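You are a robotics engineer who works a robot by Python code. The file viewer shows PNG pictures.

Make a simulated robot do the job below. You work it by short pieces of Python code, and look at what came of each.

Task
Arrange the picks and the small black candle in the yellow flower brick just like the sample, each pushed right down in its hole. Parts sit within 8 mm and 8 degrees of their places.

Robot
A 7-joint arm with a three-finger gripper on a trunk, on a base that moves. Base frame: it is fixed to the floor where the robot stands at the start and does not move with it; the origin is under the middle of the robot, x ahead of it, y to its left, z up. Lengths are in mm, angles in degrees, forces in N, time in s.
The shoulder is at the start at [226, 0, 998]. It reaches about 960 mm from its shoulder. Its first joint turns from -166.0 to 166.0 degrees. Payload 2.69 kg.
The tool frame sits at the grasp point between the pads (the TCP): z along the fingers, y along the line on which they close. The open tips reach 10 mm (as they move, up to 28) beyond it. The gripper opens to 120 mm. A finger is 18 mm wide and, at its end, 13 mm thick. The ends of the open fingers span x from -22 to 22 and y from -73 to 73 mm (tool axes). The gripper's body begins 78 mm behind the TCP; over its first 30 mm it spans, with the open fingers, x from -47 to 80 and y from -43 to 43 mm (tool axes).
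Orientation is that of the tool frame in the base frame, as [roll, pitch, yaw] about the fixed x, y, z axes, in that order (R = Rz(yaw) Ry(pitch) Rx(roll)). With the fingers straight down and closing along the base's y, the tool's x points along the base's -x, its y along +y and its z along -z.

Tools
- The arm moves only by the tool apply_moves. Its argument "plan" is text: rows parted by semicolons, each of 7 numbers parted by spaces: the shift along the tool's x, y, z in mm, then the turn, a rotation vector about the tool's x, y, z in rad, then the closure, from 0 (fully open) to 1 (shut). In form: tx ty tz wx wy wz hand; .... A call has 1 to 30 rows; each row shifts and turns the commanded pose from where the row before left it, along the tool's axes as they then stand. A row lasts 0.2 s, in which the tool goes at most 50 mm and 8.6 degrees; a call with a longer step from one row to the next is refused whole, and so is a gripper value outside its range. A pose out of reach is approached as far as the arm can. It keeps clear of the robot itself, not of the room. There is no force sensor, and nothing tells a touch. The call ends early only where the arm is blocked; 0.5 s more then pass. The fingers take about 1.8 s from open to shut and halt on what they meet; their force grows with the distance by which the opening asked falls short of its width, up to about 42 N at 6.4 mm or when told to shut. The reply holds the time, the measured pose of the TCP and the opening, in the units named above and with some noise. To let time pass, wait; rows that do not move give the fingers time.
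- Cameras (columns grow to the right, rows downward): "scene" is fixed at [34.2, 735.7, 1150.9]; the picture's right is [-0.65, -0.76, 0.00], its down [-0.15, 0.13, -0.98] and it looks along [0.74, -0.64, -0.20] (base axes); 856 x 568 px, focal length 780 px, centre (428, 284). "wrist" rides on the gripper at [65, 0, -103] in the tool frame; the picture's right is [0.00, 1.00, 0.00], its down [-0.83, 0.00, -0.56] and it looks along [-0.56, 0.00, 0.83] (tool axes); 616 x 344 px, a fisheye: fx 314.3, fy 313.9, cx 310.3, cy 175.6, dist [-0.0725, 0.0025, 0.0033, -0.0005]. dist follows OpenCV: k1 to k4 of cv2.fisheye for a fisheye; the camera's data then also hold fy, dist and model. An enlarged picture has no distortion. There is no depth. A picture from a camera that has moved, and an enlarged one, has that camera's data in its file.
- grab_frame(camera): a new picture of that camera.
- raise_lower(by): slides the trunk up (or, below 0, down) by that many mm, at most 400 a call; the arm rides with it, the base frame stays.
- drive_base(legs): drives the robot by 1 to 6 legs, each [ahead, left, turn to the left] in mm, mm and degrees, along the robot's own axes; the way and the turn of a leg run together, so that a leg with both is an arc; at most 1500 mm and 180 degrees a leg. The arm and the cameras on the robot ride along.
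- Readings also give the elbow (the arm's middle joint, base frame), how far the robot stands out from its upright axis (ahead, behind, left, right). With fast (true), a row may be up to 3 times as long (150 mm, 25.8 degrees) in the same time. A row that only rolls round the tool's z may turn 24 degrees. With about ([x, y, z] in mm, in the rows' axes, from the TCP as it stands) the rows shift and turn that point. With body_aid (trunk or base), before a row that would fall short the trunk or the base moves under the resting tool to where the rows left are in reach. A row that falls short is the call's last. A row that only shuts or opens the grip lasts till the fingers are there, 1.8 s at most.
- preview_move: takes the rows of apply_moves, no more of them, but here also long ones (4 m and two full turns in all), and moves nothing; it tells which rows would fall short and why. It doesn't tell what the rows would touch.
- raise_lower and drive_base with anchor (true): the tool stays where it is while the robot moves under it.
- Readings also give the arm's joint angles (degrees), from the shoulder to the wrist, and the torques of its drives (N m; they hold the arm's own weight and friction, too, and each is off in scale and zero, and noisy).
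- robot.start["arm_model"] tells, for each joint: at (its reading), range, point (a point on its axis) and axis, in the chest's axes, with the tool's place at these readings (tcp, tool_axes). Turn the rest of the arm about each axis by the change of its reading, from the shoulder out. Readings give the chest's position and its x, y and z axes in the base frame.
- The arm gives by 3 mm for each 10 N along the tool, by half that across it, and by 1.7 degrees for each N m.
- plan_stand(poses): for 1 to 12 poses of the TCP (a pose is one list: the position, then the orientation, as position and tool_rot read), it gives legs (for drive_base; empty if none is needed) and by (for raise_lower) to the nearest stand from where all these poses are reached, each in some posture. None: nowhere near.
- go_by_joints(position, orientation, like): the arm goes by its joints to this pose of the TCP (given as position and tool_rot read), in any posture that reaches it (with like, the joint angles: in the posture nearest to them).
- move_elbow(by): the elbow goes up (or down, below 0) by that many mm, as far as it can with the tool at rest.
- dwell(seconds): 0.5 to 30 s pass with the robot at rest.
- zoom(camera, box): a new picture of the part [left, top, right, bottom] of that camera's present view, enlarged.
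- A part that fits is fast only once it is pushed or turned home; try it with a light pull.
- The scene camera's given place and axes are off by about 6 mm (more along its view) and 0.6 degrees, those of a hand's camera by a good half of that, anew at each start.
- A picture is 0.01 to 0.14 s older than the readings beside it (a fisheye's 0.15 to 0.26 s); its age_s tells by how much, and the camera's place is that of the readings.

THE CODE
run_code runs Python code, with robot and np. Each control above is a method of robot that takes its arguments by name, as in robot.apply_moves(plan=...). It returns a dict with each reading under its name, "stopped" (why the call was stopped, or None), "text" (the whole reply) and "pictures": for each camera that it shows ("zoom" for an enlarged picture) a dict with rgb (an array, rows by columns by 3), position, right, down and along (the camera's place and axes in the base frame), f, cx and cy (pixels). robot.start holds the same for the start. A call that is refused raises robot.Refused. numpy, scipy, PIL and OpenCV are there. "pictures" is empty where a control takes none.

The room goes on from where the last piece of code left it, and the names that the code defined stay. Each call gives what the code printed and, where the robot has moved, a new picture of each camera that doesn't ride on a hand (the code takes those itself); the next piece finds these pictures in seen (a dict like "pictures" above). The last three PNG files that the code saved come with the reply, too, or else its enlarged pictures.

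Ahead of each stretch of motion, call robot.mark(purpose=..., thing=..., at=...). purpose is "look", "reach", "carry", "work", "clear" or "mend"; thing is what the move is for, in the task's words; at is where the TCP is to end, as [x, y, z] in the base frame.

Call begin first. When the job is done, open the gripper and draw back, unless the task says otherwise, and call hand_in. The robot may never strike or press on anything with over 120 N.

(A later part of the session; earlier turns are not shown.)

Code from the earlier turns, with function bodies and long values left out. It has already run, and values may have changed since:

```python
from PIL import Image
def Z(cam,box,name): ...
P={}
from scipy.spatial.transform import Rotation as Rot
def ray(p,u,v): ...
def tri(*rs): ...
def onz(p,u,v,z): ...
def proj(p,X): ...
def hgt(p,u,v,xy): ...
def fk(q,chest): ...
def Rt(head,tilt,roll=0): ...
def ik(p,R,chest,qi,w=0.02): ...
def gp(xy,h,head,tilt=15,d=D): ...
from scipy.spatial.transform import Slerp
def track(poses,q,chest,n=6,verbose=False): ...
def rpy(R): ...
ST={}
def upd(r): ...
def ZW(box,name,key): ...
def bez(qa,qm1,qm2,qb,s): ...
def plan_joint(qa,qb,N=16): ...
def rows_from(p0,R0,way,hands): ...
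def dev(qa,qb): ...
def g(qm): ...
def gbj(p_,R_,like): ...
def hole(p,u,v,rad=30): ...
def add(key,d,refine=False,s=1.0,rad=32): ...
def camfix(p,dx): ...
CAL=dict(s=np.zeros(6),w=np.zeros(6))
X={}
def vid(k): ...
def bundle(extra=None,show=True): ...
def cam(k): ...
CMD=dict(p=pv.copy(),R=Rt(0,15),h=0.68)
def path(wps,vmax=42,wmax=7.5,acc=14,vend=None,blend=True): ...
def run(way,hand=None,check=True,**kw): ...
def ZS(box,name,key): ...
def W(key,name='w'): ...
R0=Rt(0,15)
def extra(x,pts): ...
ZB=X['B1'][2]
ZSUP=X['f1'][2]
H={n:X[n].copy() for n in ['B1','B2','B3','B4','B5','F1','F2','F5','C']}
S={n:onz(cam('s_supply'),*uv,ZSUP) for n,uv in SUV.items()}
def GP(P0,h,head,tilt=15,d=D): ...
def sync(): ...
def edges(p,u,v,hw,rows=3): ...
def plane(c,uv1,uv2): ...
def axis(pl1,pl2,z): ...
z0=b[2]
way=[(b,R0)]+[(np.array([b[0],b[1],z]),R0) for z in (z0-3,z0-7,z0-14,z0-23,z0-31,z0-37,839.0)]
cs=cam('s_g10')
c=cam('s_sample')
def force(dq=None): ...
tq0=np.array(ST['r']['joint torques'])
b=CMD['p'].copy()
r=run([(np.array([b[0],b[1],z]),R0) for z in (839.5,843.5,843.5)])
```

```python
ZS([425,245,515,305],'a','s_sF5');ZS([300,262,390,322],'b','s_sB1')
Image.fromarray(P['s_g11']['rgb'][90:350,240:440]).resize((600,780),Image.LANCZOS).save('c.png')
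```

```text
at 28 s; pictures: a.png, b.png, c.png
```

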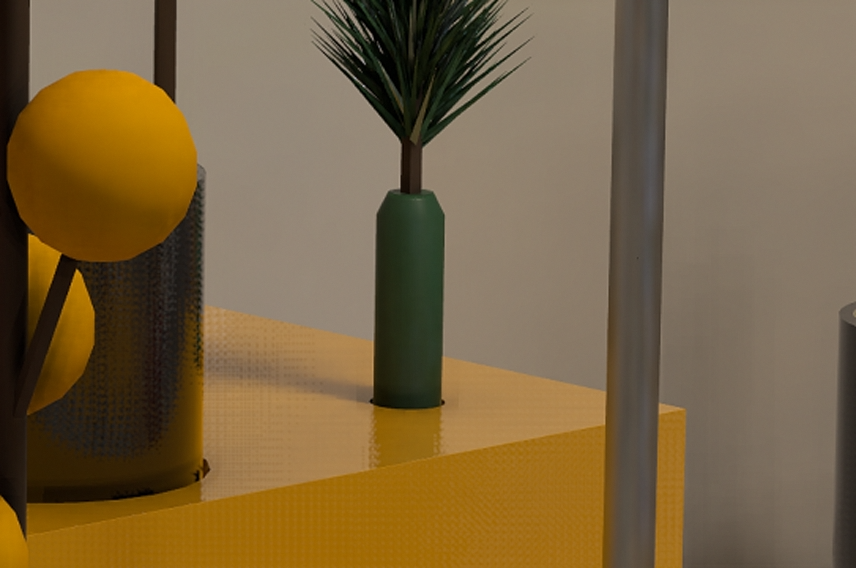

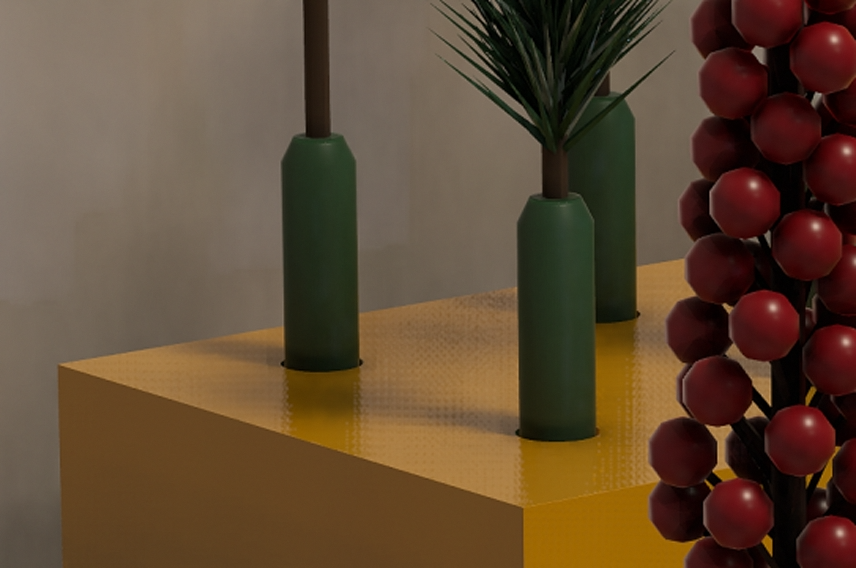

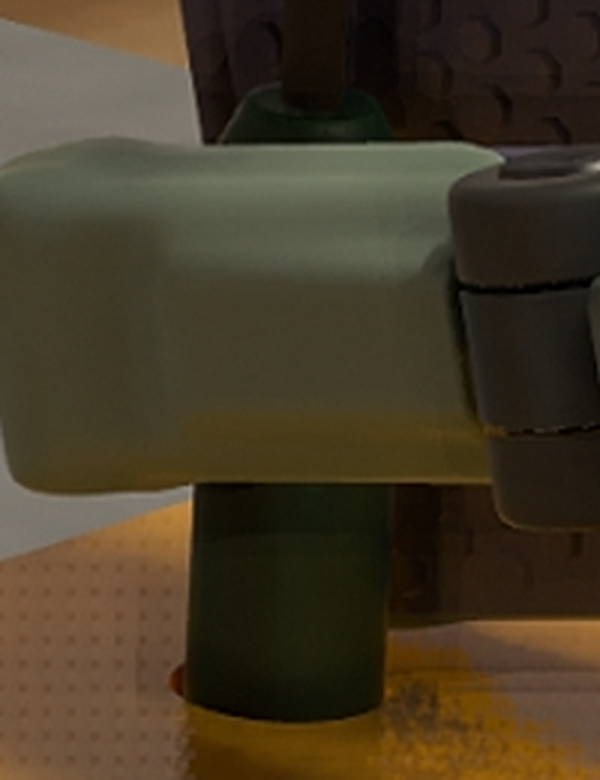

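```python
zs=X['m1'][2]
for k,bot,top in (('s_sF5',(407.5,401.5),(411,193)),('s_sB1',(322,363),(318,136)),('s_sB1',(557.5,432),(555,197))):
    c=cam(k);o=onz(c,*bot,zs);print(k,o,hgt(c,*top,o)[0]-o[2])
c=cam('s_g11');o=onz(c,333.5,318,ZB);print(o,hgt(c,240+312/3,90+101/3,o)[0]-o[2])
c=cam('s_supply');o=onz(c,105,318,ZSUP);print(o,hgt(c,101,220,o)[0]-o[2])
```

```text
s_sF5 [ 945.1 -147.2  878.3] 36.85952069938946
s_sB1 [1004.    78.4  878.3] 37.059520699389395
s_sB1 [941.1  77.6 878.3] 36.95952069938937
[665.6  -2.5 808.4] 36.64967858809348
[688.9 411.3 805.8] 36.45259843884935
at 28 s; pictures: none, as the robot has not moved
```

```python
b=CMD['p'].copy();b[0]-=0.6
zz=[853,866,876,879,876,868,857,847,840,835,831,828,828]
r=run([(np.array([b[0],b[1],z]),R0) for z in zz])
print('dF',np.linalg.lstsq(force(),np.array(r['joint torques'])-tq0,rcond=None)[0])
ZS([490,345,610,425],'a','s_g13')
r=run([(np.array([b[0],b[1],z]),R0) for z in (834,839,841.5,841.5)])
print('dF',np.linalg.lstsq(force(),np.array(r['joint torques'])-tq0,rcond=None)[0])
ZS([490,345,610,425],'b','s_g14')
```

```text
t 31.0 p [649.2  -2.5 839.9] err [-0.  -0.3 11.9] rot err [-0.43, -1.31, -0.14] gap 11.6 
 q [  79.7   64.1  -89.5  113.6   13.1  -39.8 -126.4] elbow [98.7, -162.7, 842.3] tq [-0.83, 8.47, -1.08, 0.91, 1.81, -1.62, 0.27]
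dF [ -2.    1.9 -17.8]
t 32.1 p [648.7  -3.5 840.4] err [-0.5 -1.3 -1.1] rot err [-0.13, 0.1, -0.18] gap 11.6 
 q [  79.3   65.8  -89.3  113.8   15.5  -40.9 -126.3] elbow [102.6, -165.4, 851.9] tq [-1.29, 15.1, 11.1, 5.53, -0.86, 1.31, 0.07]
dF [2.1 1.5 4.2]
at 32 s; pictures: scene, a.png, b.png
```

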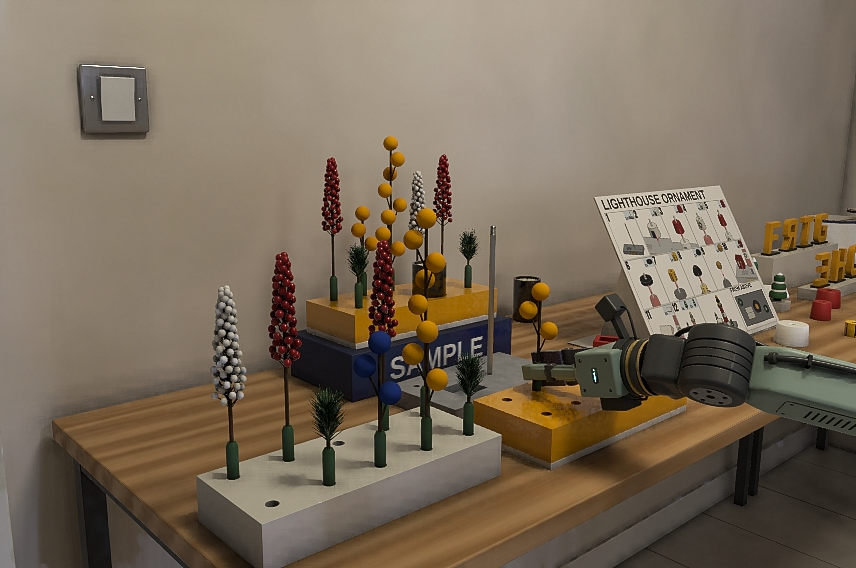

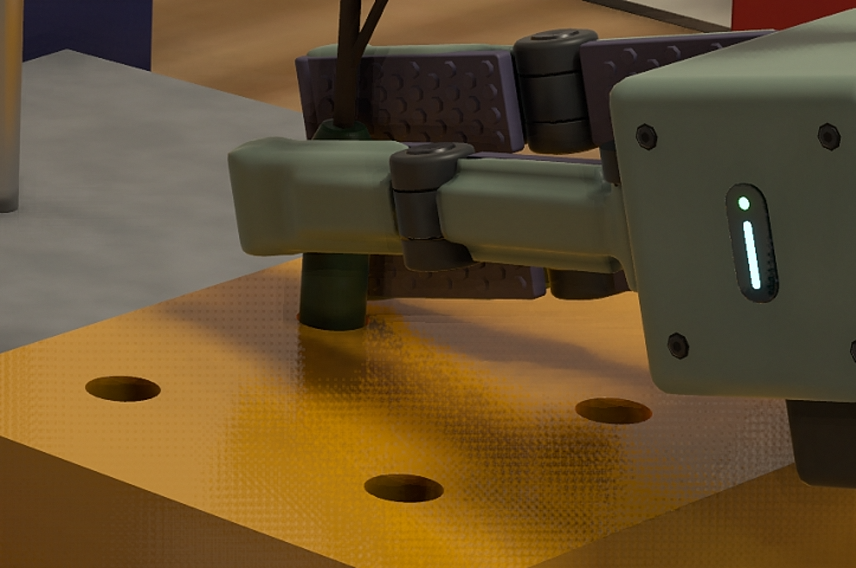

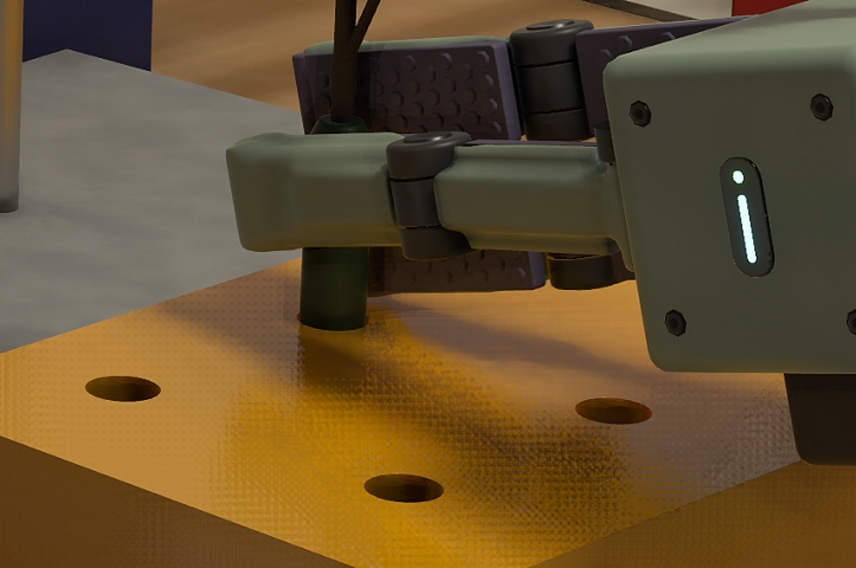

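```python
OPEN=0.75
def fl(v): return [float(x) for x in v]
b=CMD['p'].copy();b[2]=839.5
g_,Rg=GP(S['b1'],26.3,-10)
robot.mark(purpose='clear',thing='short yellow pick',at=fl(b+[-55,0,15]))
r=run([(b,R0),(b,R0)],[1.0,OPEN])
robot.mark(purpose='reach',thing='white pick',at=fl(g_))
way=path([(b+[-45,0,10],R0),([550,90,868],R0),([535,290,872],Rt(-3,15)),([555,415,866],Rt(-8,15)),(g_-Rg[:,2]*62+[0,0,2],Rg),(g_+[0,0,2],Rg)],vend=6)
print(len(way))
r=run(way)
W('w15');ZW([230,100,400,290],'a','w15_a');ZS([490,270,610,425],'b','s_g15')
```

```text
t 32.9 p [647.6  -3.2 838.5] err [-1.6 -1.  -1. ] rot err [-0.13, 0.1, -0.08] gap 29.9 
 q [  79.4   65.6  -89.4  113.7   15.3  -40.8 -126.3] elbow [102.4, -165.2, 849.6] tq [-0.38, 15.16, 10.45, 4.74, -0.83, 0.99, 0.08]
18
t 37.0 p [672.8 413.7 838.9] err [ 0.4 -0.3  0.1] rot err [0.04, 0.09, -0.0] gap 29.9 
 q [  11.6   60.7  -76.1   93.7  -13.5  -88.6 -104.8] elbow [322.1, 118.5, 828.5] tq [-0.05, 19.59, 9.32, 5.93, -1.55, 0.64, 0.06]
at 37 s; pictures: scene, w.png, a.png, b.png
```

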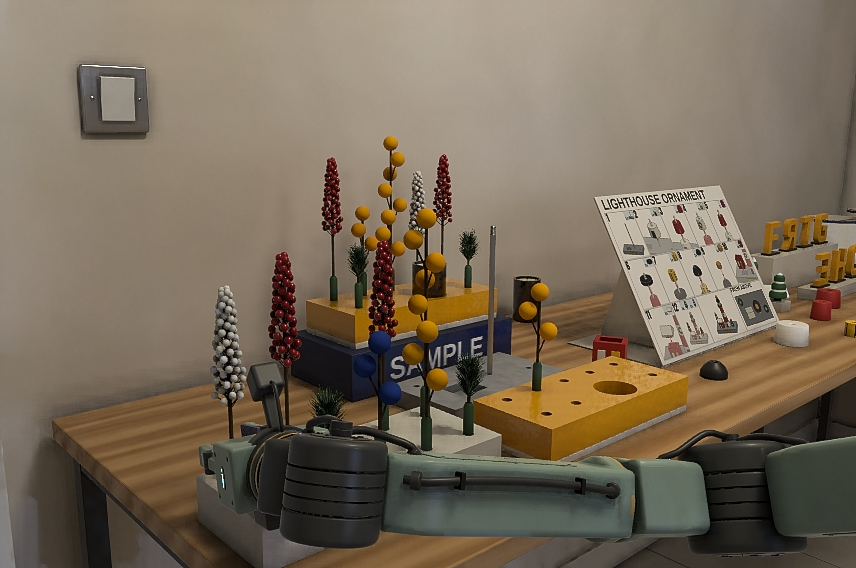

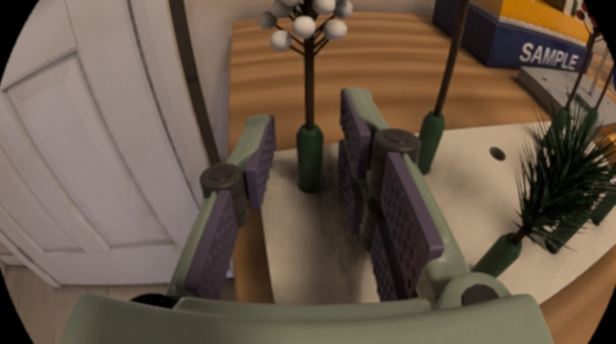

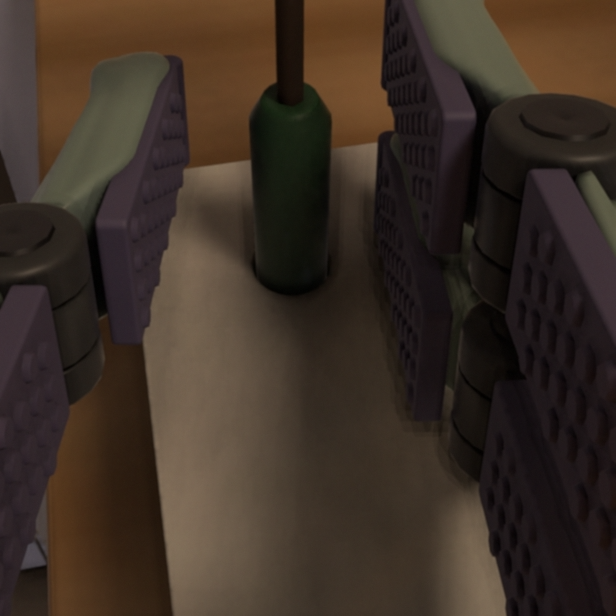

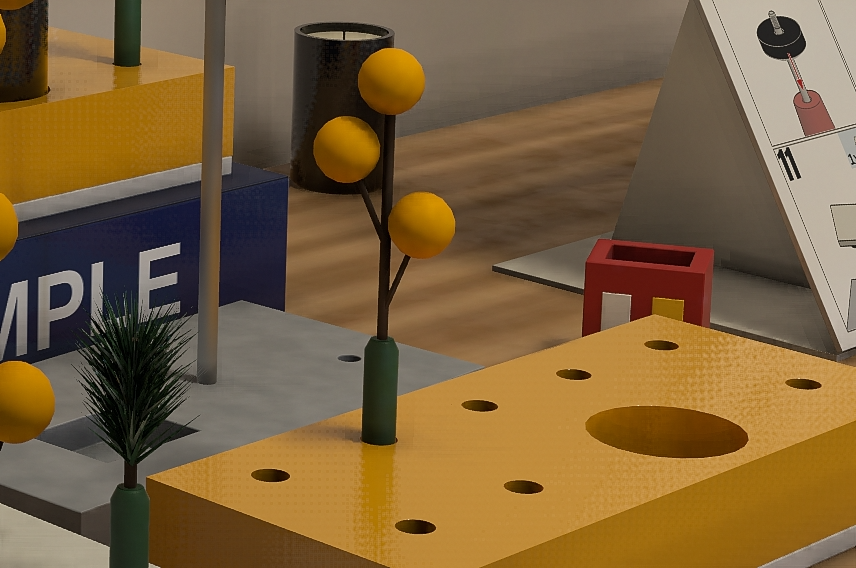

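```python
t_=g_+Rg[:,1]*0.9+[0,0,0.3]
r=run([(t_,Rg),(t_,Rg)],[OPEN,1.0])
ZW([230,100,400,290],'c','w16_a')
if r and 10<ST['gap']<13.5:
    pl,_=GP(H['B4'],26.6+36.5+7,0)
    robot.mark(purpose='carry',thing='white pick',at=fl(GP(H['B4'],26.6,0)[0]))
    r=run(path([(t_+[0,0,52],Rg)],vmax=20,acc=8,vend=14)+[],None)
    W('w17')
```

```text
t 38.1 p [672.9 412.  837.6] err [ 0.7 -1.1  0.5] rot err [0.04, 0.09, 0.1] gap 11.8 
 q [  11.9   60.6  -76.2   93.8  -13.5  -88.4 -104.8] elbow [326.2, 119.8, 827.5] tq [-0.09, 19.88, 9.44, 5.96, -1.61, 0.48, 0.05]
t 39.3 p [672.1 409.9 888.2] err [-0.1 -3.2 -0.9] rot err [0.06, 0.19, 0.1] gap 11.8 
 q [  11.1   64.1  -72.5   95.8   -9.8  -91.3 -108.5] elbow [338.2, 119.3, 847.7] tq [-0.08, 20.48, 9.28, 5.67, -1.73, 0.63, 0.15]
at 39 s; pictures: scene, c.png, w.png
```

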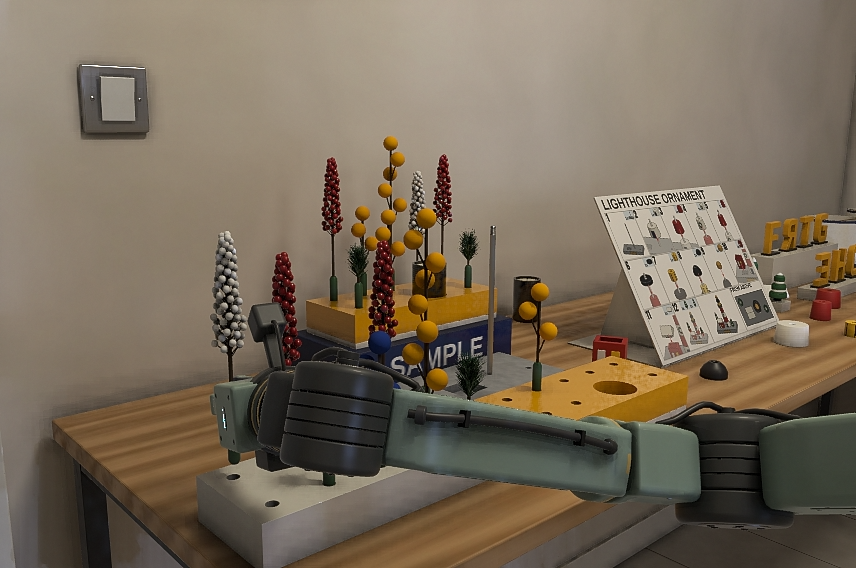

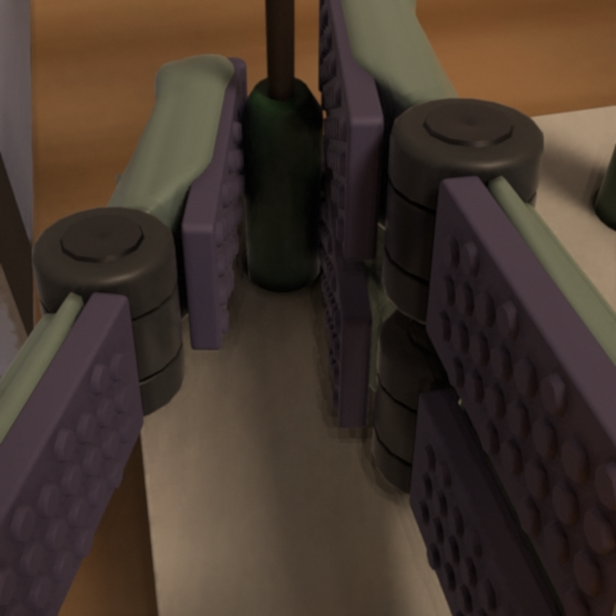

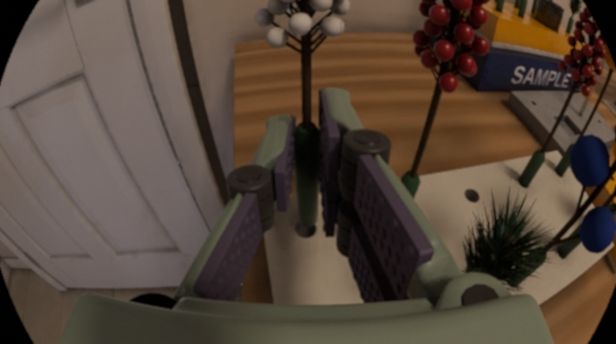

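```python
way=path([([570,425,895],Rt(-8,15)),([535,350,898],Rt(-3,15)),([538,130,898],R0),([570,-70,895],R0),(pl+[-22,2,5],R0),(pl,R0)],vend=4)
print(len(way))
r=run(way)
def look_hole(n,i):
    u,v=proj(camfix(P['s_full'],CAL['s']),H[n])
    ZS([int(u)-30,int(v)-38,int(u)+30,int(v)+12],'b','s_h%d'%i);ZW([280,190,335,250],'a','w%d_b'%i)
    print('hole px scene',proj(cam('s_h%d'%i),H[n]))
look_hole('B4',18);ZW([230,100,400,290],'c','w18_a')
```

```text
21
t 44.0 p [ 649.1 -114.4  882.5] err [-1.   0.2 -0.6] rot err [-0.03, -0.0, 0.2] gap 11.8 
 q [  84.9   71.4  -83.4  104.8   39.3  -30.9 -145.3] elbow [71.9, -187.6, 883.9] tq [-0.18, 17.3, 11.87, 4.54, -0.52, 1.58, 0.05]
hole px scene [436.  432.9]
at 44 s; pictures: scene, b.png, a.png, c.png
```

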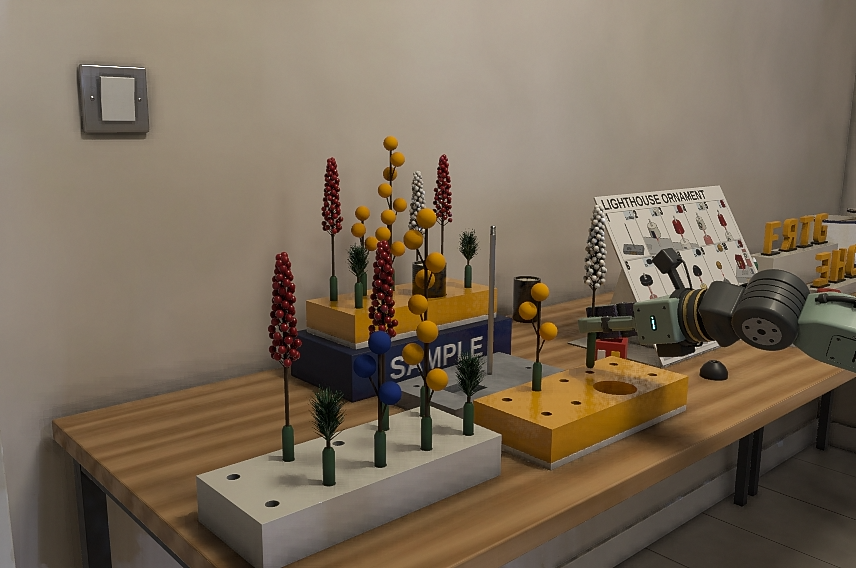

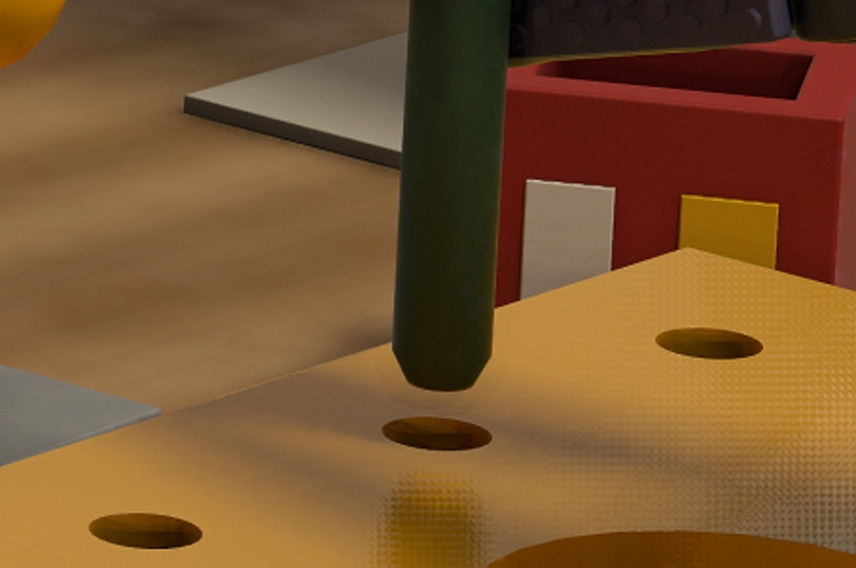

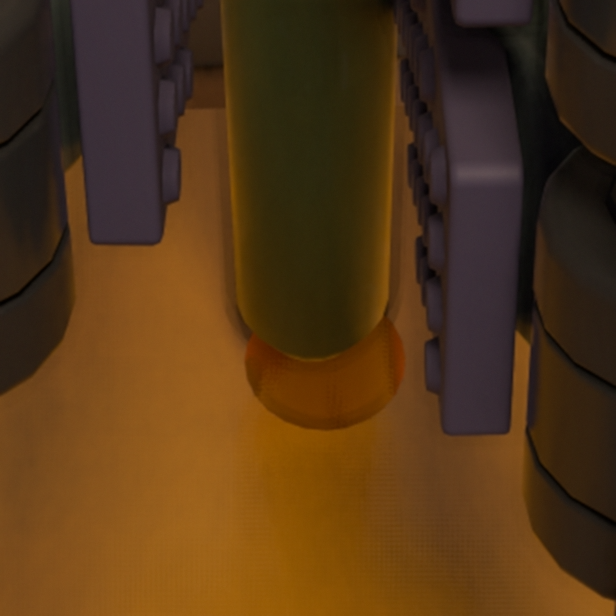

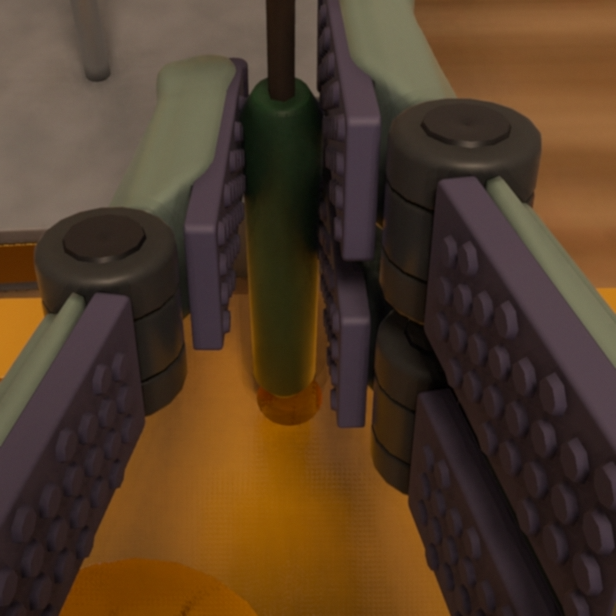

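```python
def insert(dxy,gap,n,i,press=9,depth=36.5):
    R=CMD['R'];b=CMD['p']+[dxy[0],dxy[1],0];z0=b[2];zb=z0-gap-depth
    tq=np.array(ST['r']['joint torques'])
    zz=[z0-1.5,z0-gap+1,z0-gap-3,z0-gap-10,z0-gap-20,z0-gap-30,zb]
    r=run([(np.array([b[0],b[1],z]),R) for z in zz+[zb-press*0.55,zb-press]])
    print('dF',np.linalg.lstsq(force(),np.array(r['joint torques'])-tq,rcond=None)[0],'expected bottom',zb)
    u,v=proj(camfix(P['s_full'],CAL['s']),H[n])
    ZS([int(u)-55,int(v)-62,int(u)+65,int(v)+18],'b','s_i%d'%i)
    c=cam('s_i%d'%i);print('expected sleeve top px',proj(c,H[n]+[0,0,36.9]),'hole',proj(c,H[n]))
    ZW([230,100,400,290],'a','w%d_a'%i)
robot.mark(purpose='work',thing='white pick',at=fl(GP(H['B4'],26.6,0)[0]))
insert((0.6,-0.9),7,'B4',19)
```

```text
t 45.9 p [ 651.  -114.1  840.7] err [ 0.3  1.4 10.1] rot err [-0.29, -1.1, -0.16] gap 11.8 
 q [  85.6   65.5  -85.8  103.    34.5  -27.3 -147.3] elbow [68.7, -173.7, 851.4] tq [-0.2, 11.35, 1.47, 1.46, 0.64, -2.1, 0.05]
dF [ -4.2   1.7 -17.6] expected bottom 839.6275619608438
expected sleeve top px [406.8 257.7] hole [397.5 440.9]
at 46 s; pictures: scene, b.png, a.png
```

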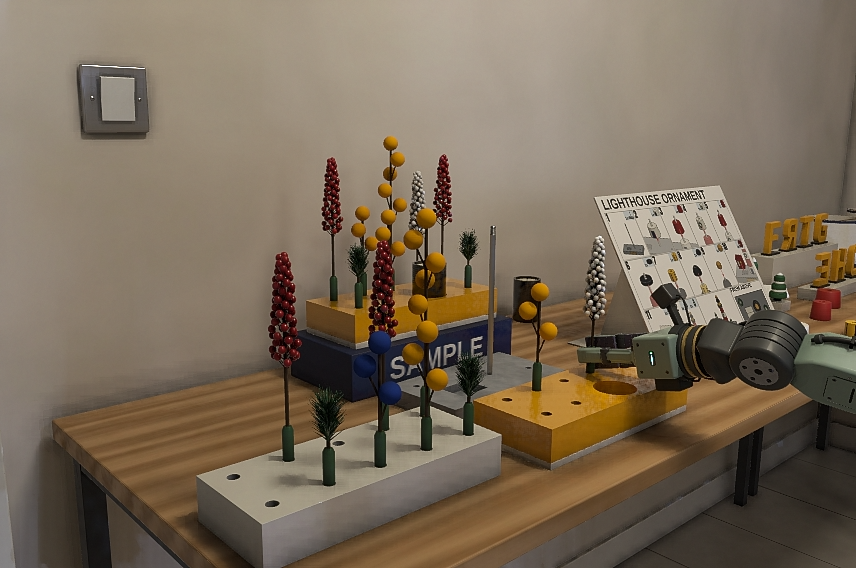

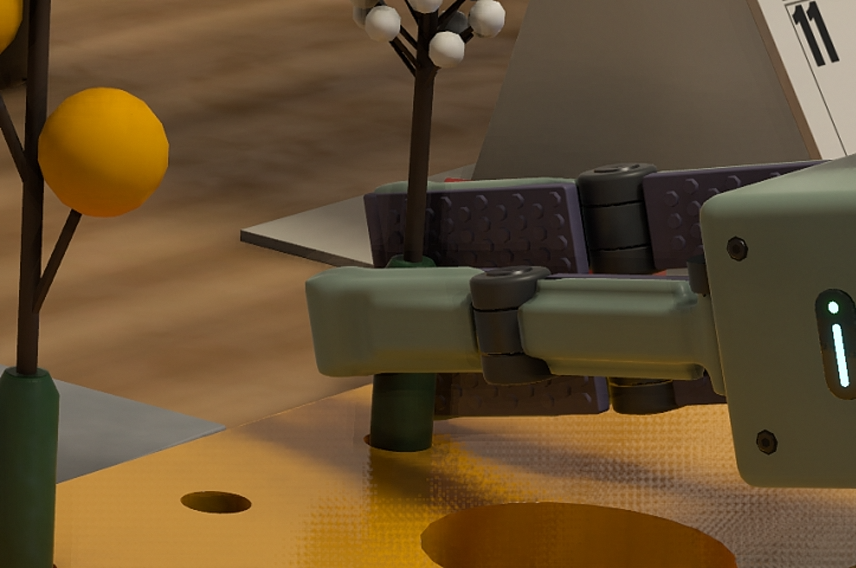

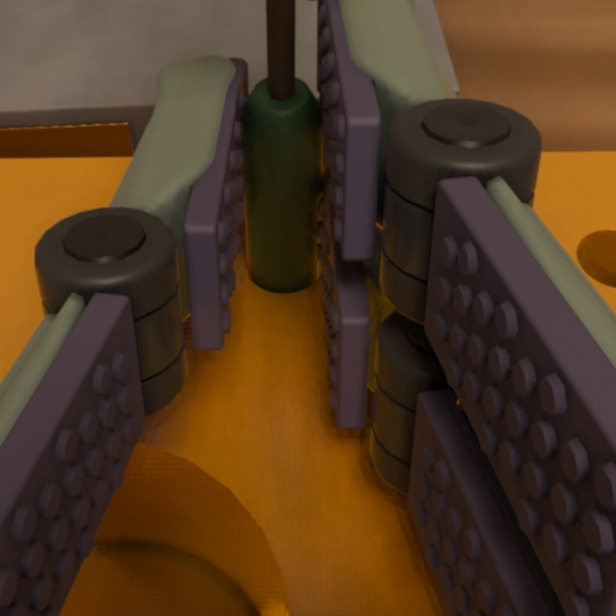

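```python
def boxpts(x,y,z,st=6):
    g=[np.linspace(a,b,max(2,int(np.ceil((b-a)/st))+1)) for a,b in (x,y,z)]
    G=np.stack(np.meshgrid(*g,indexing='ij'),-1).reshape(-1,3)
    m=np.any((G==G.min(0))|(G==G.max(0)),axis=1);return G[m]
def hand_pts(gap):
    out=[boxpts((-27,27),(-43,43),(-135,-78)),boxpts((-47,-25),(-22,22),(-135,-78)),boxpts((45,84),(-18,18),(-135,-92)),boxpts((-42,42),(-42,42),(-200,-135),10),boxpts((-55,55),(-55,55),(-290,-200),12)]
    for sg,xs in ((1,(-22,22)),(-1,(-9,9))):
        h=gap/2
        out.append(boxpts(xs,(h,h+13),(-14,28),4)*[1,sg,1]);out.append(boxpts((xs[0]-1,xs[1]+1),(h+4,h+22),(-29,-12),4)*[1,sg,1])
        for t in np.linspace(0,1,9):
            yc=(h+13)*(1-t)+32*t;out.append(boxpts(xs,(yc-8,yc+8),(-21-57*t-1,-21-57*t+1),6)*[1,sg,1])
    return np.vstack(out)
def prims(kind,yaw=0):
    pr=[('c',0,37,6),('c',37,{'pine':60,'sy':125,'ty':230,'red':100,'white':80}[kind],2.5)]
    ball=lambda h,a:('s',np.array([15*np.cos(np.radians(a+yaw)),15*np.sin(np.radians(a+yaw)),h]),11.8)
    if kind=='pine':pr+=[('c',47,56,10),('c',56,102,18)]
    if kind=='red':pr+=[('c',95,150,19),('c',150,221,14)]
    if kind=='white':pr+=[('c',70,125,18),('c',125,196,13)]
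    if kind=='sy':pr+=[('s',np.array([0,0,132.]),11.8),ball(108,49),ball(80,186)]
    if kind=='ty':pr+=[('s',np.array([0,0,239.]),11.8),ball(215,49),ball(190,186),ball(168,324),ball(140,101)]
    return pr
WORLD={'b2':('red',0),'b4':('red',0),'b5':('ty',0),'f2':('pine',0),'f3':('sy',0),'f4':('sy',0),'f5':('pine',0),'B2':('sy',0),'B4':('white',0)}
def pdist(G,name):
    o=(S if name in S else H)[name];Q=G-o;m=1e9
    for p_ in prims(*WORLD[name]):
        if p_[0]=='s':d=np.linalg.norm(Q-p_[1],axis=1)-p_[2]
        else:
            dr=np.hypot(Q[:,0],Q[:,1])-p_[3];dz=np.maximum(p_[1]-Q[:,2],Q[:,2]-p_[2])
            d=np.hypot(np.maximum(dr,0),np.maximum(dz,0))+np.minimum(np.maximum(dr,dz),0)
        m=min(m,d.min())
    return m
def held_pts(kind,yaw=0,h=26.5):
    pts=[]
    for p_ in prims(kind,yaw)+[('c',-37,0,6)]:
        a=np.linspace(0,2*np.pi,12,endpoint=False)
        if p_[0]=='c':
            for z in np.linspace(p_[1],p_[2],6):pts+=[(p_[3]*np.cos(t),p_[3]*np.sin(t),z) for t in a]
        else:
            for e in (-1,-.5,0,.5,1):pts+=[p_[1]+p_[2]*np.array([np.cos(t)*np.cos(e),np.sin(t)*np.cos(e),np.sin(e)]) for t in a]
    p_,R=GP([0,0,0],h,0);return (np.array(pts)-p_)@R
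def clear(way,gap,held=None,skip=(),start=None):
    G0=hand_pts(gap)
    if held is not None:G0=np.vstack([G0,held])
    res={};pw=[start or (CMD['p'],CMD['R'])]+list(way)
    for i,(a,b) in enumerate(zip(pw,pw[1:])):
        for t in (0.33,0.67,1):
            R=Slerp([0,1],Rot.from_matrix([a[1],b[1]]))(t).as_matrix();G=G0@R.T+a[0]+(b[0]-a[0])*t
            for n in WORLD:
                if n in skip:continue
                if np.linalg.norm((S if n in S else H)[n][:2]-(a[0][:2]))>380:continue
                d=pdist(G,n)
                if d<res.get(n,(1e9,))[0]:res[n]=(round(float(d),1),i)
    return {k:v for k,v in res.items() if v[0]<35}
b=CMD['p'].copy();b[2]=840.3
save=dict(CMD)
for hd in (-45,-50,-55,-60):
    g_,Rg=GP(S['b2'],26.5,hd)
    CMD['p']=b
    way=path([(b+[-50,0,11],R0),([555,-40,866],R0),([535,130,872],R0),([535,320,872],Rt(-10,15)),([565,425,868],Rt(hd*0.7,15)),(g_-Rg[:,2]*80+[0,0,2]-Rg[:,1]*3,Rg),(g_+[0,0,2],Rg)],vend=5)
    print(hd,len(way),clear(way,26),robot.preview_move(plan=rows_from(save['p'],save['R'],way+[(g_+[0,0,52],Rg)],0.78))['text'])
    print('   lift',clear([(g_+[0,0,z],Rg) for z in (15,30,50)],12,skip=('b2',),start=(g_,Rg)))
    CMD.update(save)
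```

```text
-45 23 {'f4': (27.0, 11), 'B4': (6.1, 0), 'f3': (27.2, 12), 'f2': (-2.3, 22), 'b2': (3.8, 21)} every row is in reach
   lift {'f2': (2.0, 0)}
-50 23 {'f4': (27.1, 10), 'B4': (6.1, 0), 'f3': (27.2, 12), 'f2': (2.5, 22), 'b2': (3.6, 21)} every row is in reach
   lift {'f2': (6.9, 0)}
-55 24 {'f4': (26.9, 11), 'B4': (6.1, 0), 'f3': (27.5, 12), 'f2': (6.6, 23), 'b2': (3.5, 22)} every row is in reach
   lift {'f2': (11.8, 0)}
-60 25 {'f4': (27.2, 11), 'B4': (6.1, 0), 'f3': (27.2, 12), 'f2': (10.1, 24), 'b2': (3.5, 23)} every row is in reach
   lift {'f2': (16.2, 0)}
at 46 s; pictures: scene
```

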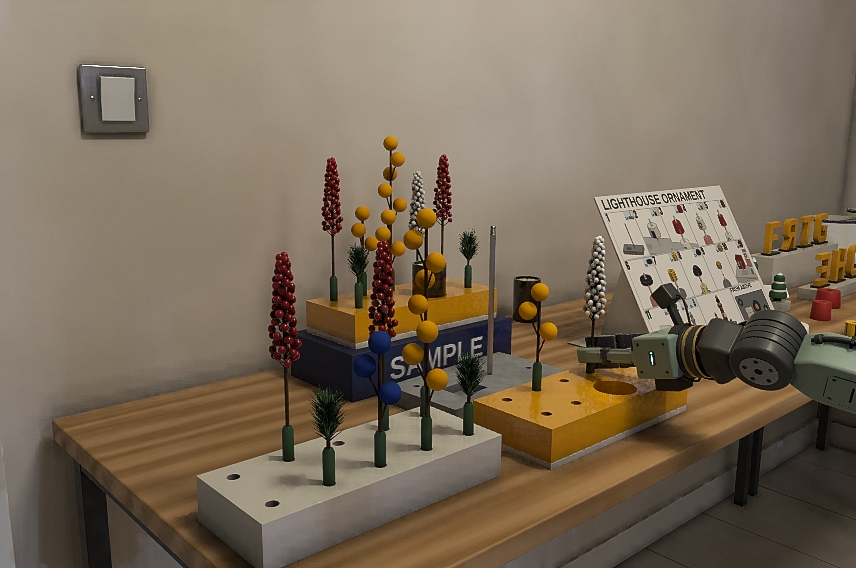

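```python
def release(zn,thing,op=0.78):
    b=CMD['p'].copy();b[2]=zn;R=CMD['R']
    robot.mark(purpose='clear',thing=thing,at=fl(b-R[:,2]*50))
    run([(b+[0,0,-3],R),(b,R),(b,R)],[1.0,1.0,op]);return b,R
b,_=release(840.0,'white pick')
hd=-56
g_,Rg=GP(S['b2'],26.5,hd)
robot.mark(purpose='reach',thing='red pick',at=fl(g_))
way=path([(b+[-50,0,11],R0),([555,-40,866],R0),([535,130,872],R0),([535,320,872],Rt(-10,15)),([565,425,868],Rt(hd*0.7,15)),(g_-Rg[:,2]*75+[0,0,2]-Rg[:,1]*2,Rg),(g_-Rg[:,2]*26+[0,0,1],Rg)],vend=6)
print(clear(way,26))
r=run(way)
W('w20');ZW([230,80,400,270],'a','w20_a')
print(proj(cam('w20_a'),S['b2']),proj(cam('w20_a'),S['b2']+[0,0,36.4]))
```

```text
t 47.0 p [ 650.9 -116.9  839.8] err [ 0.2 -1.4 -0.2] rot err [-0.13, -0.2, 0.12] gap 26.2 
 q [  85.4   66.7  -86.   102.9   35.8  -27.8 -147.1] elbow [68.1, -175.5, 861.0] tq [-0.23, 17.25, 11.64, 5.16, -0.47, 1.47, 0.09]
{'f4': (27.3, 11), 'B4': (6.1, 0), 'f3': (27.2, 12), 'f2': (8.9, 22), 'b2': (12.9, 22)}
t 52.7 p [666.9 382.2 843.2] err [ 0.1 -1.8 -1.5] rot err [0.0, -0.18, -0.02] gap 26.2 
 q [ -28.9   59.5  -23.4   48.6  -57.8 -106.  -101.5] elbow [286.5, 322.3, 842.9] tq [-0.42, 25.4, 1.34, 9.49, -1.6, 0.35, 0.06]
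[295.  248.1] [294.5  86.4]
at 53 s; pictures: scene, w.png, a.png
```

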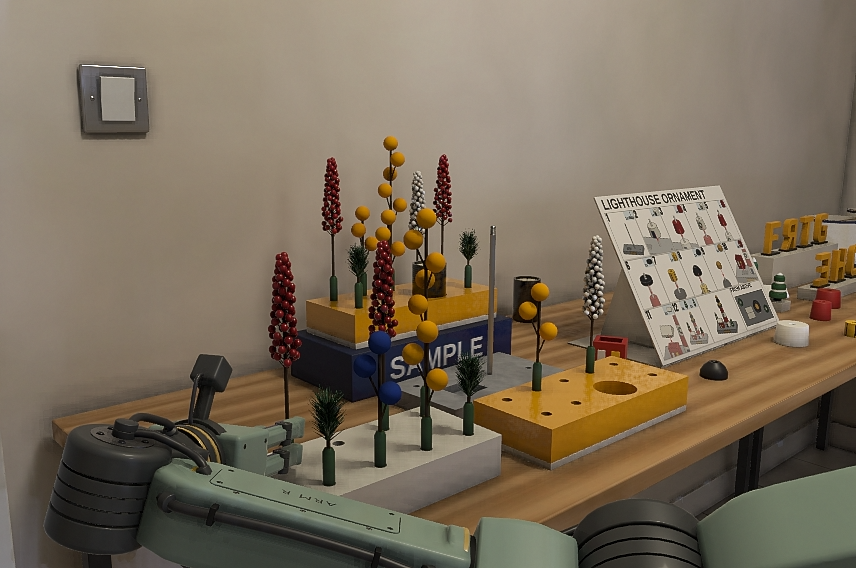

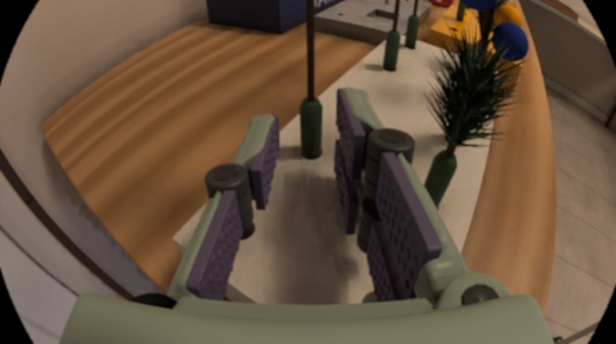

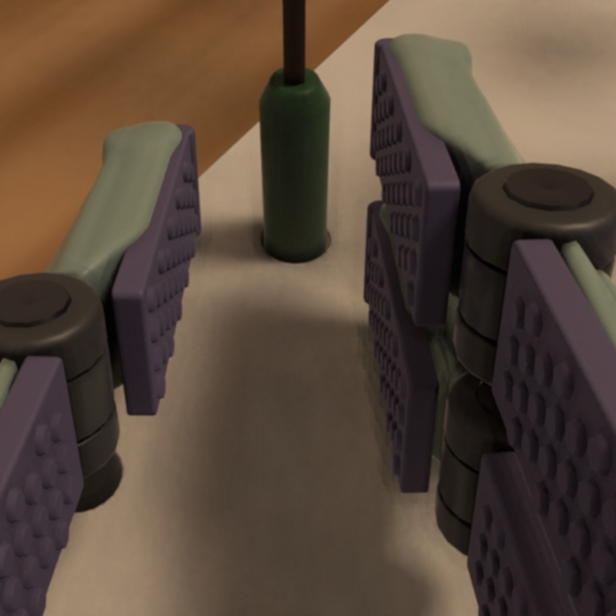

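```python
t_=g_+Rg[:,1]*1.9+[0,0,0.8]
way=path([(t_,Rg)],vmax=12,acc=8,vend=4)
r=run(way+[(t_,Rg)],[CMD['h']]*len(way)+[1.0])
ZW([230,100,400,290],'a','w21_a')
```

```text
t 54.6 p [678.5 362.6 839.3] err [-0.8  0.5  1.5] rot err [-0.12, -0.18, -0.41] gap 11.8 
 q [ -26.6   58.4  -23.4   49.6  -57.6 -104.1 -101.8] elbow [293.7, 310.5, 838.5] tq [-0.91, 25.89, 1.29, 8.94, -1.52, 0.37, 0.04]
at 55 s; pictures: scene, a.png
```

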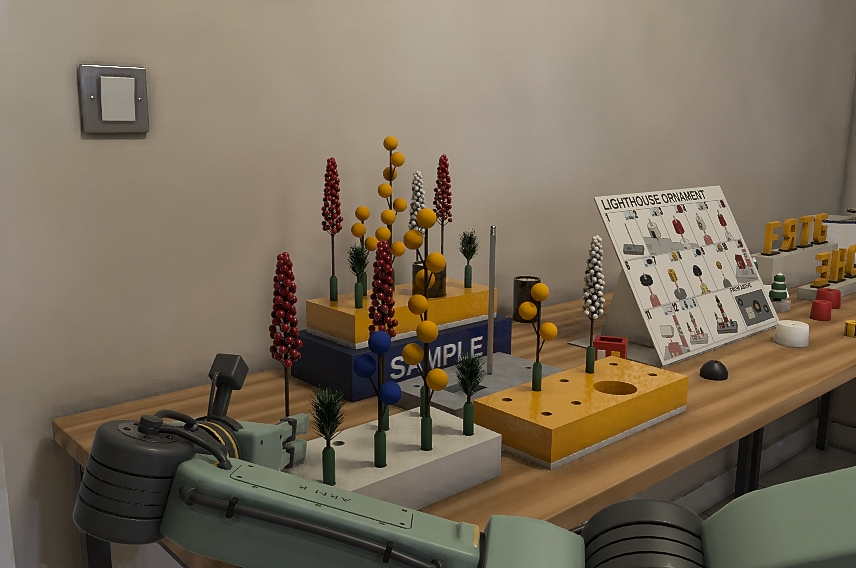

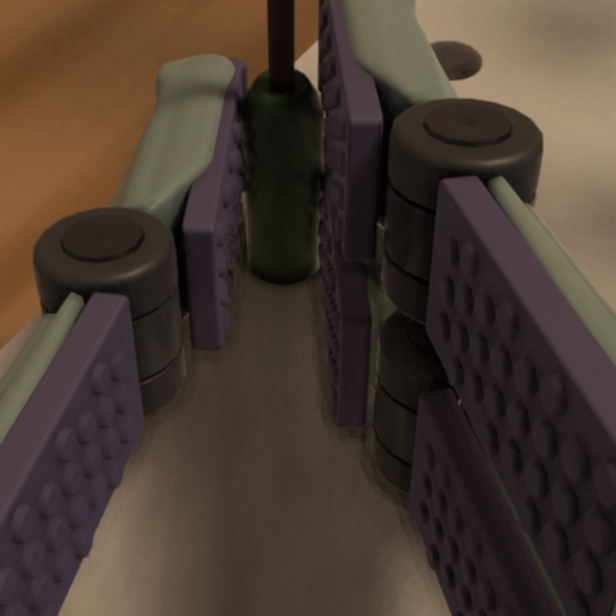

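```python
def carry(wps,lift=(5,15,29,45),check_held=None,gap=12,vend=4):
    p0,Rc=CMD['p'].copy(),CMD['R']
    w1=[(p0+[0,0,z],Rc) for z in lift]
    CMD['p']=w1[-1][0];w2=path(wps,vend=vend,acc=16);CMD['p']=p0
    way=w1+w2
    print(len(way),clear(way,gap,check_held));return way
del WORLD['b2']
hp=-8
pl,Rp=GP(H['B5'],26.5+36.5+7,hp,d=18.5)
robot.mark(purpose='carry',thing='red pick',at=fl(GP(H['B5'],26.5,hp)[0]))
way=carry([(t_+[-38,58,56],Rg),([560,425,896],Rt(-36,15)),([528,320,898],Rt(-10,15)),([536,130,898],R0),([560,-90,895],Rt(-4,15)),(pl+[-30,4,5],Rp),(pl,Rp)],check_held=held_pts('red'))
r=run(way)
if r: look_hole('B5',22);ZW([230,100,400,290],'c','w22_a')
```

```text
29 {'f2': (10.8, 0), 'f3': (34.8, 14), 'f4': (34.1, 16), 'B4': (14.9, 28)}
t 61.1 p [ 650.2 -166.7  879.7] err [-0.5  1.4 -3.5] rot err [-0.12, -0.08, -0.29] gap 11.8 
 q [  83.    61.6  -73.9  101.8   34.9  -39.  -152. ] elbow [80.2, -162.3, 836.0] tq [-0.18, 17.79, 10.2, 6.38, -0.48, 1.78, 0.0]
hole px scene [435.1 433.4]
at 61 s; pictures: scene, b.png, a.png, c.png
```

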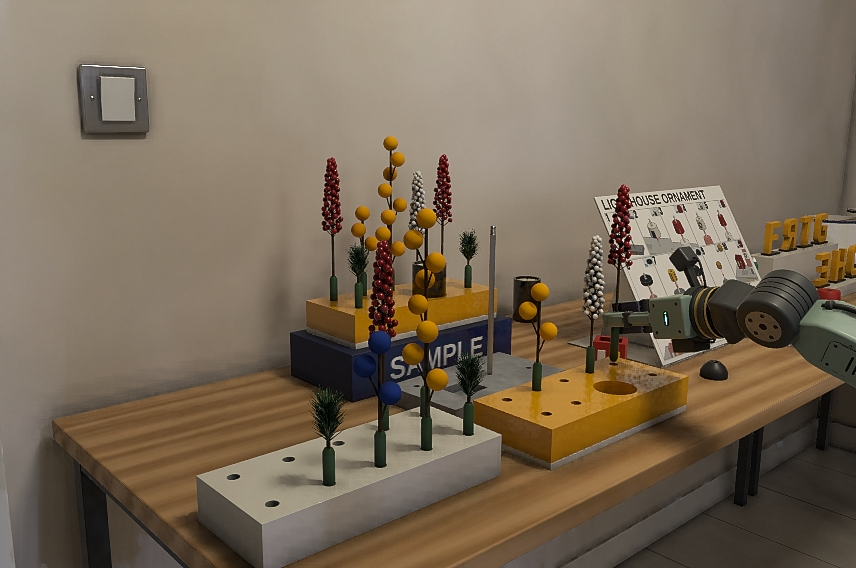

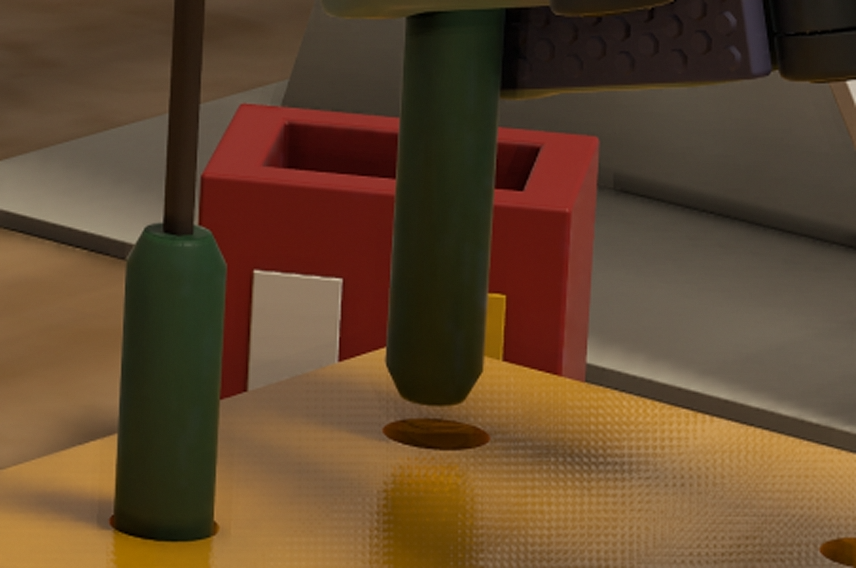

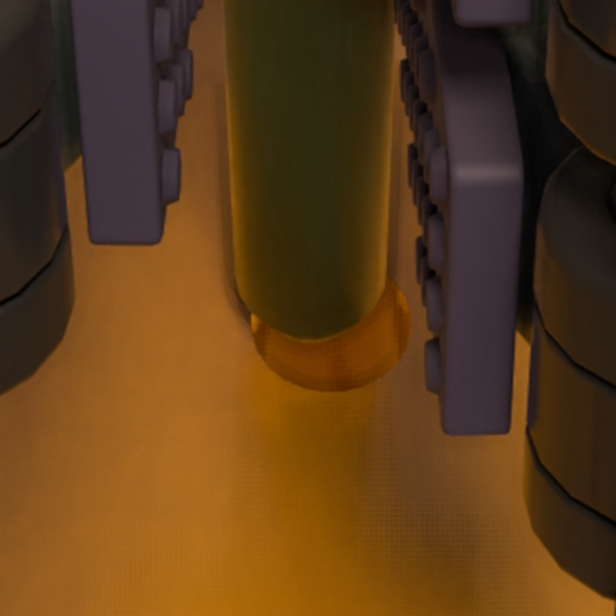

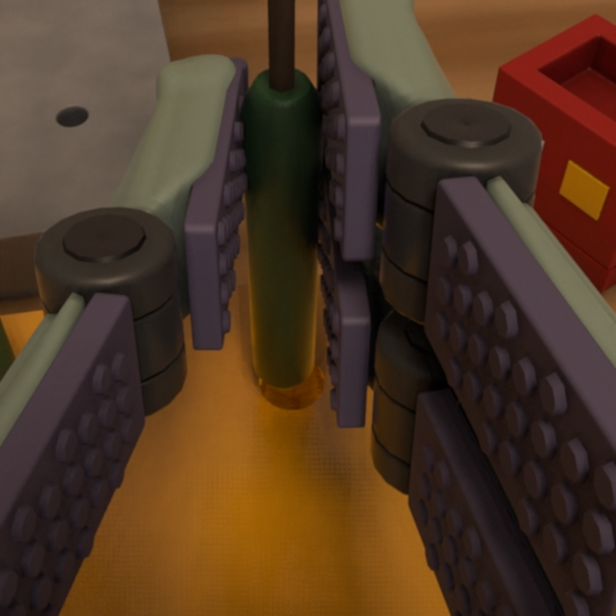

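```python
robot.mark(purpose='work',thing='red pick',at=fl(GP(H['B5'],26.5,hp)[0]))
insert((-0.1,-0.8),7,'B5',23)
```

```text
t 63.3 p [ 649.4 -168.3  840. ] err [-1.2  0.6  9.3] rot err [-0.46, -1.25, -0.06] gap 11.8 
 q [  84.7   59.3  -78.8  100.2   29.9  -32.9 -149.6] elbow [74.0, -158.4, 818.3] tq [-0.15, 9.5, 1.26, 0.85, 0.64, -2.27, 0.1]
dF [ -1.    0.1 -18.8] expected bottom 839.6701563540518
expected sleeve top px [407.1 263.7] hole [397.  441.2]
at 63 s; pictures: scene, b.png, a.png
```

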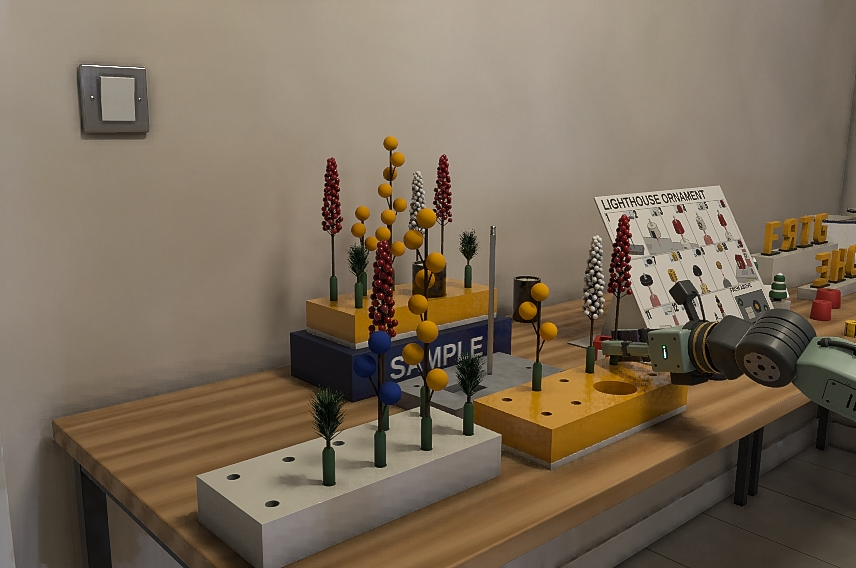

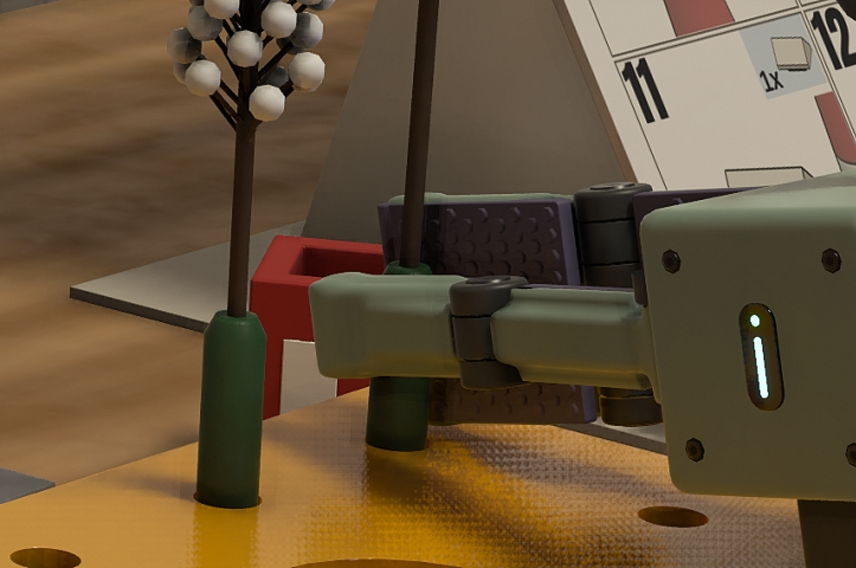

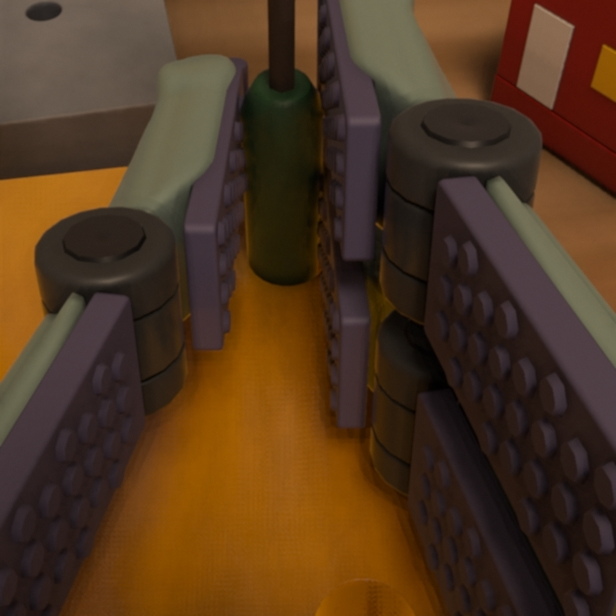

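```python
b,Rb=release(839.5,'red pick')
WORLD['B5']=('red',-56+0)
g_,Rg=GP(S['f5'],25.3,0,tilt=8,d=19)
g_=g_+Rg[:,1]*1.0
robot.mark(purpose='reach',thing='pine pick',at=fl(g_))
way=path([(b-Rb[:,2]*50,Rb),([552,-40,862],Rt(-3,12)),([540,120,852],Rt(0,9)),(g_-Rg[:,2]*42+[0,0,3],Rg),(g_+[0,0,1.5],Rg)],vend=4)
print(len(way),clear(way,26))
r=run(way)
W('w24');ZW([230,100,400,290],'a','w24_a');ZS([420,345,570,460],'b','s_g24')
print(proj(cam('w24_a'),S['f5']),proj(cam('w24_a'),S['f5']+[0,0,36.4]))
```

```text
t 64.4 p [ 650.6 -169.6  838.5] err [ 0.  -0.7 -1. ] rot err [-0.08, 0.01, -0.09] gap 26.2 
 q [  84.6   60.5  -79.   100.1   31.5  -34.  -149.5] elbow [72.2, -161.1, 827.7] tq [-0.75, 17.46, 10.42, 5.63, -0.48, 1.39, 0.11]
14 {'f5': (4.0, 12), 'B4': (24.6, 0), 'B5': (5.0, 0), 'f4': (31.3, 13)}
t 67.7 p [602.1 159.4 833.5] err [-0.6 -0.4 -1.8] rot err [0.07, -0.1, 0.2] gap 26.2 
 q [  70.1   32.6  -85.8  126.8   -9.7  -54.7 -139.7] elbow [107.8, -21.2, 700.4] tq [0.46, 9.34, 6.43, 8.55, -0.86, 1.53, 0.15]
[289.8 259.7] [288.   67.8]
at 68 s; pictures: scene, w.png, a.png, b.png
```

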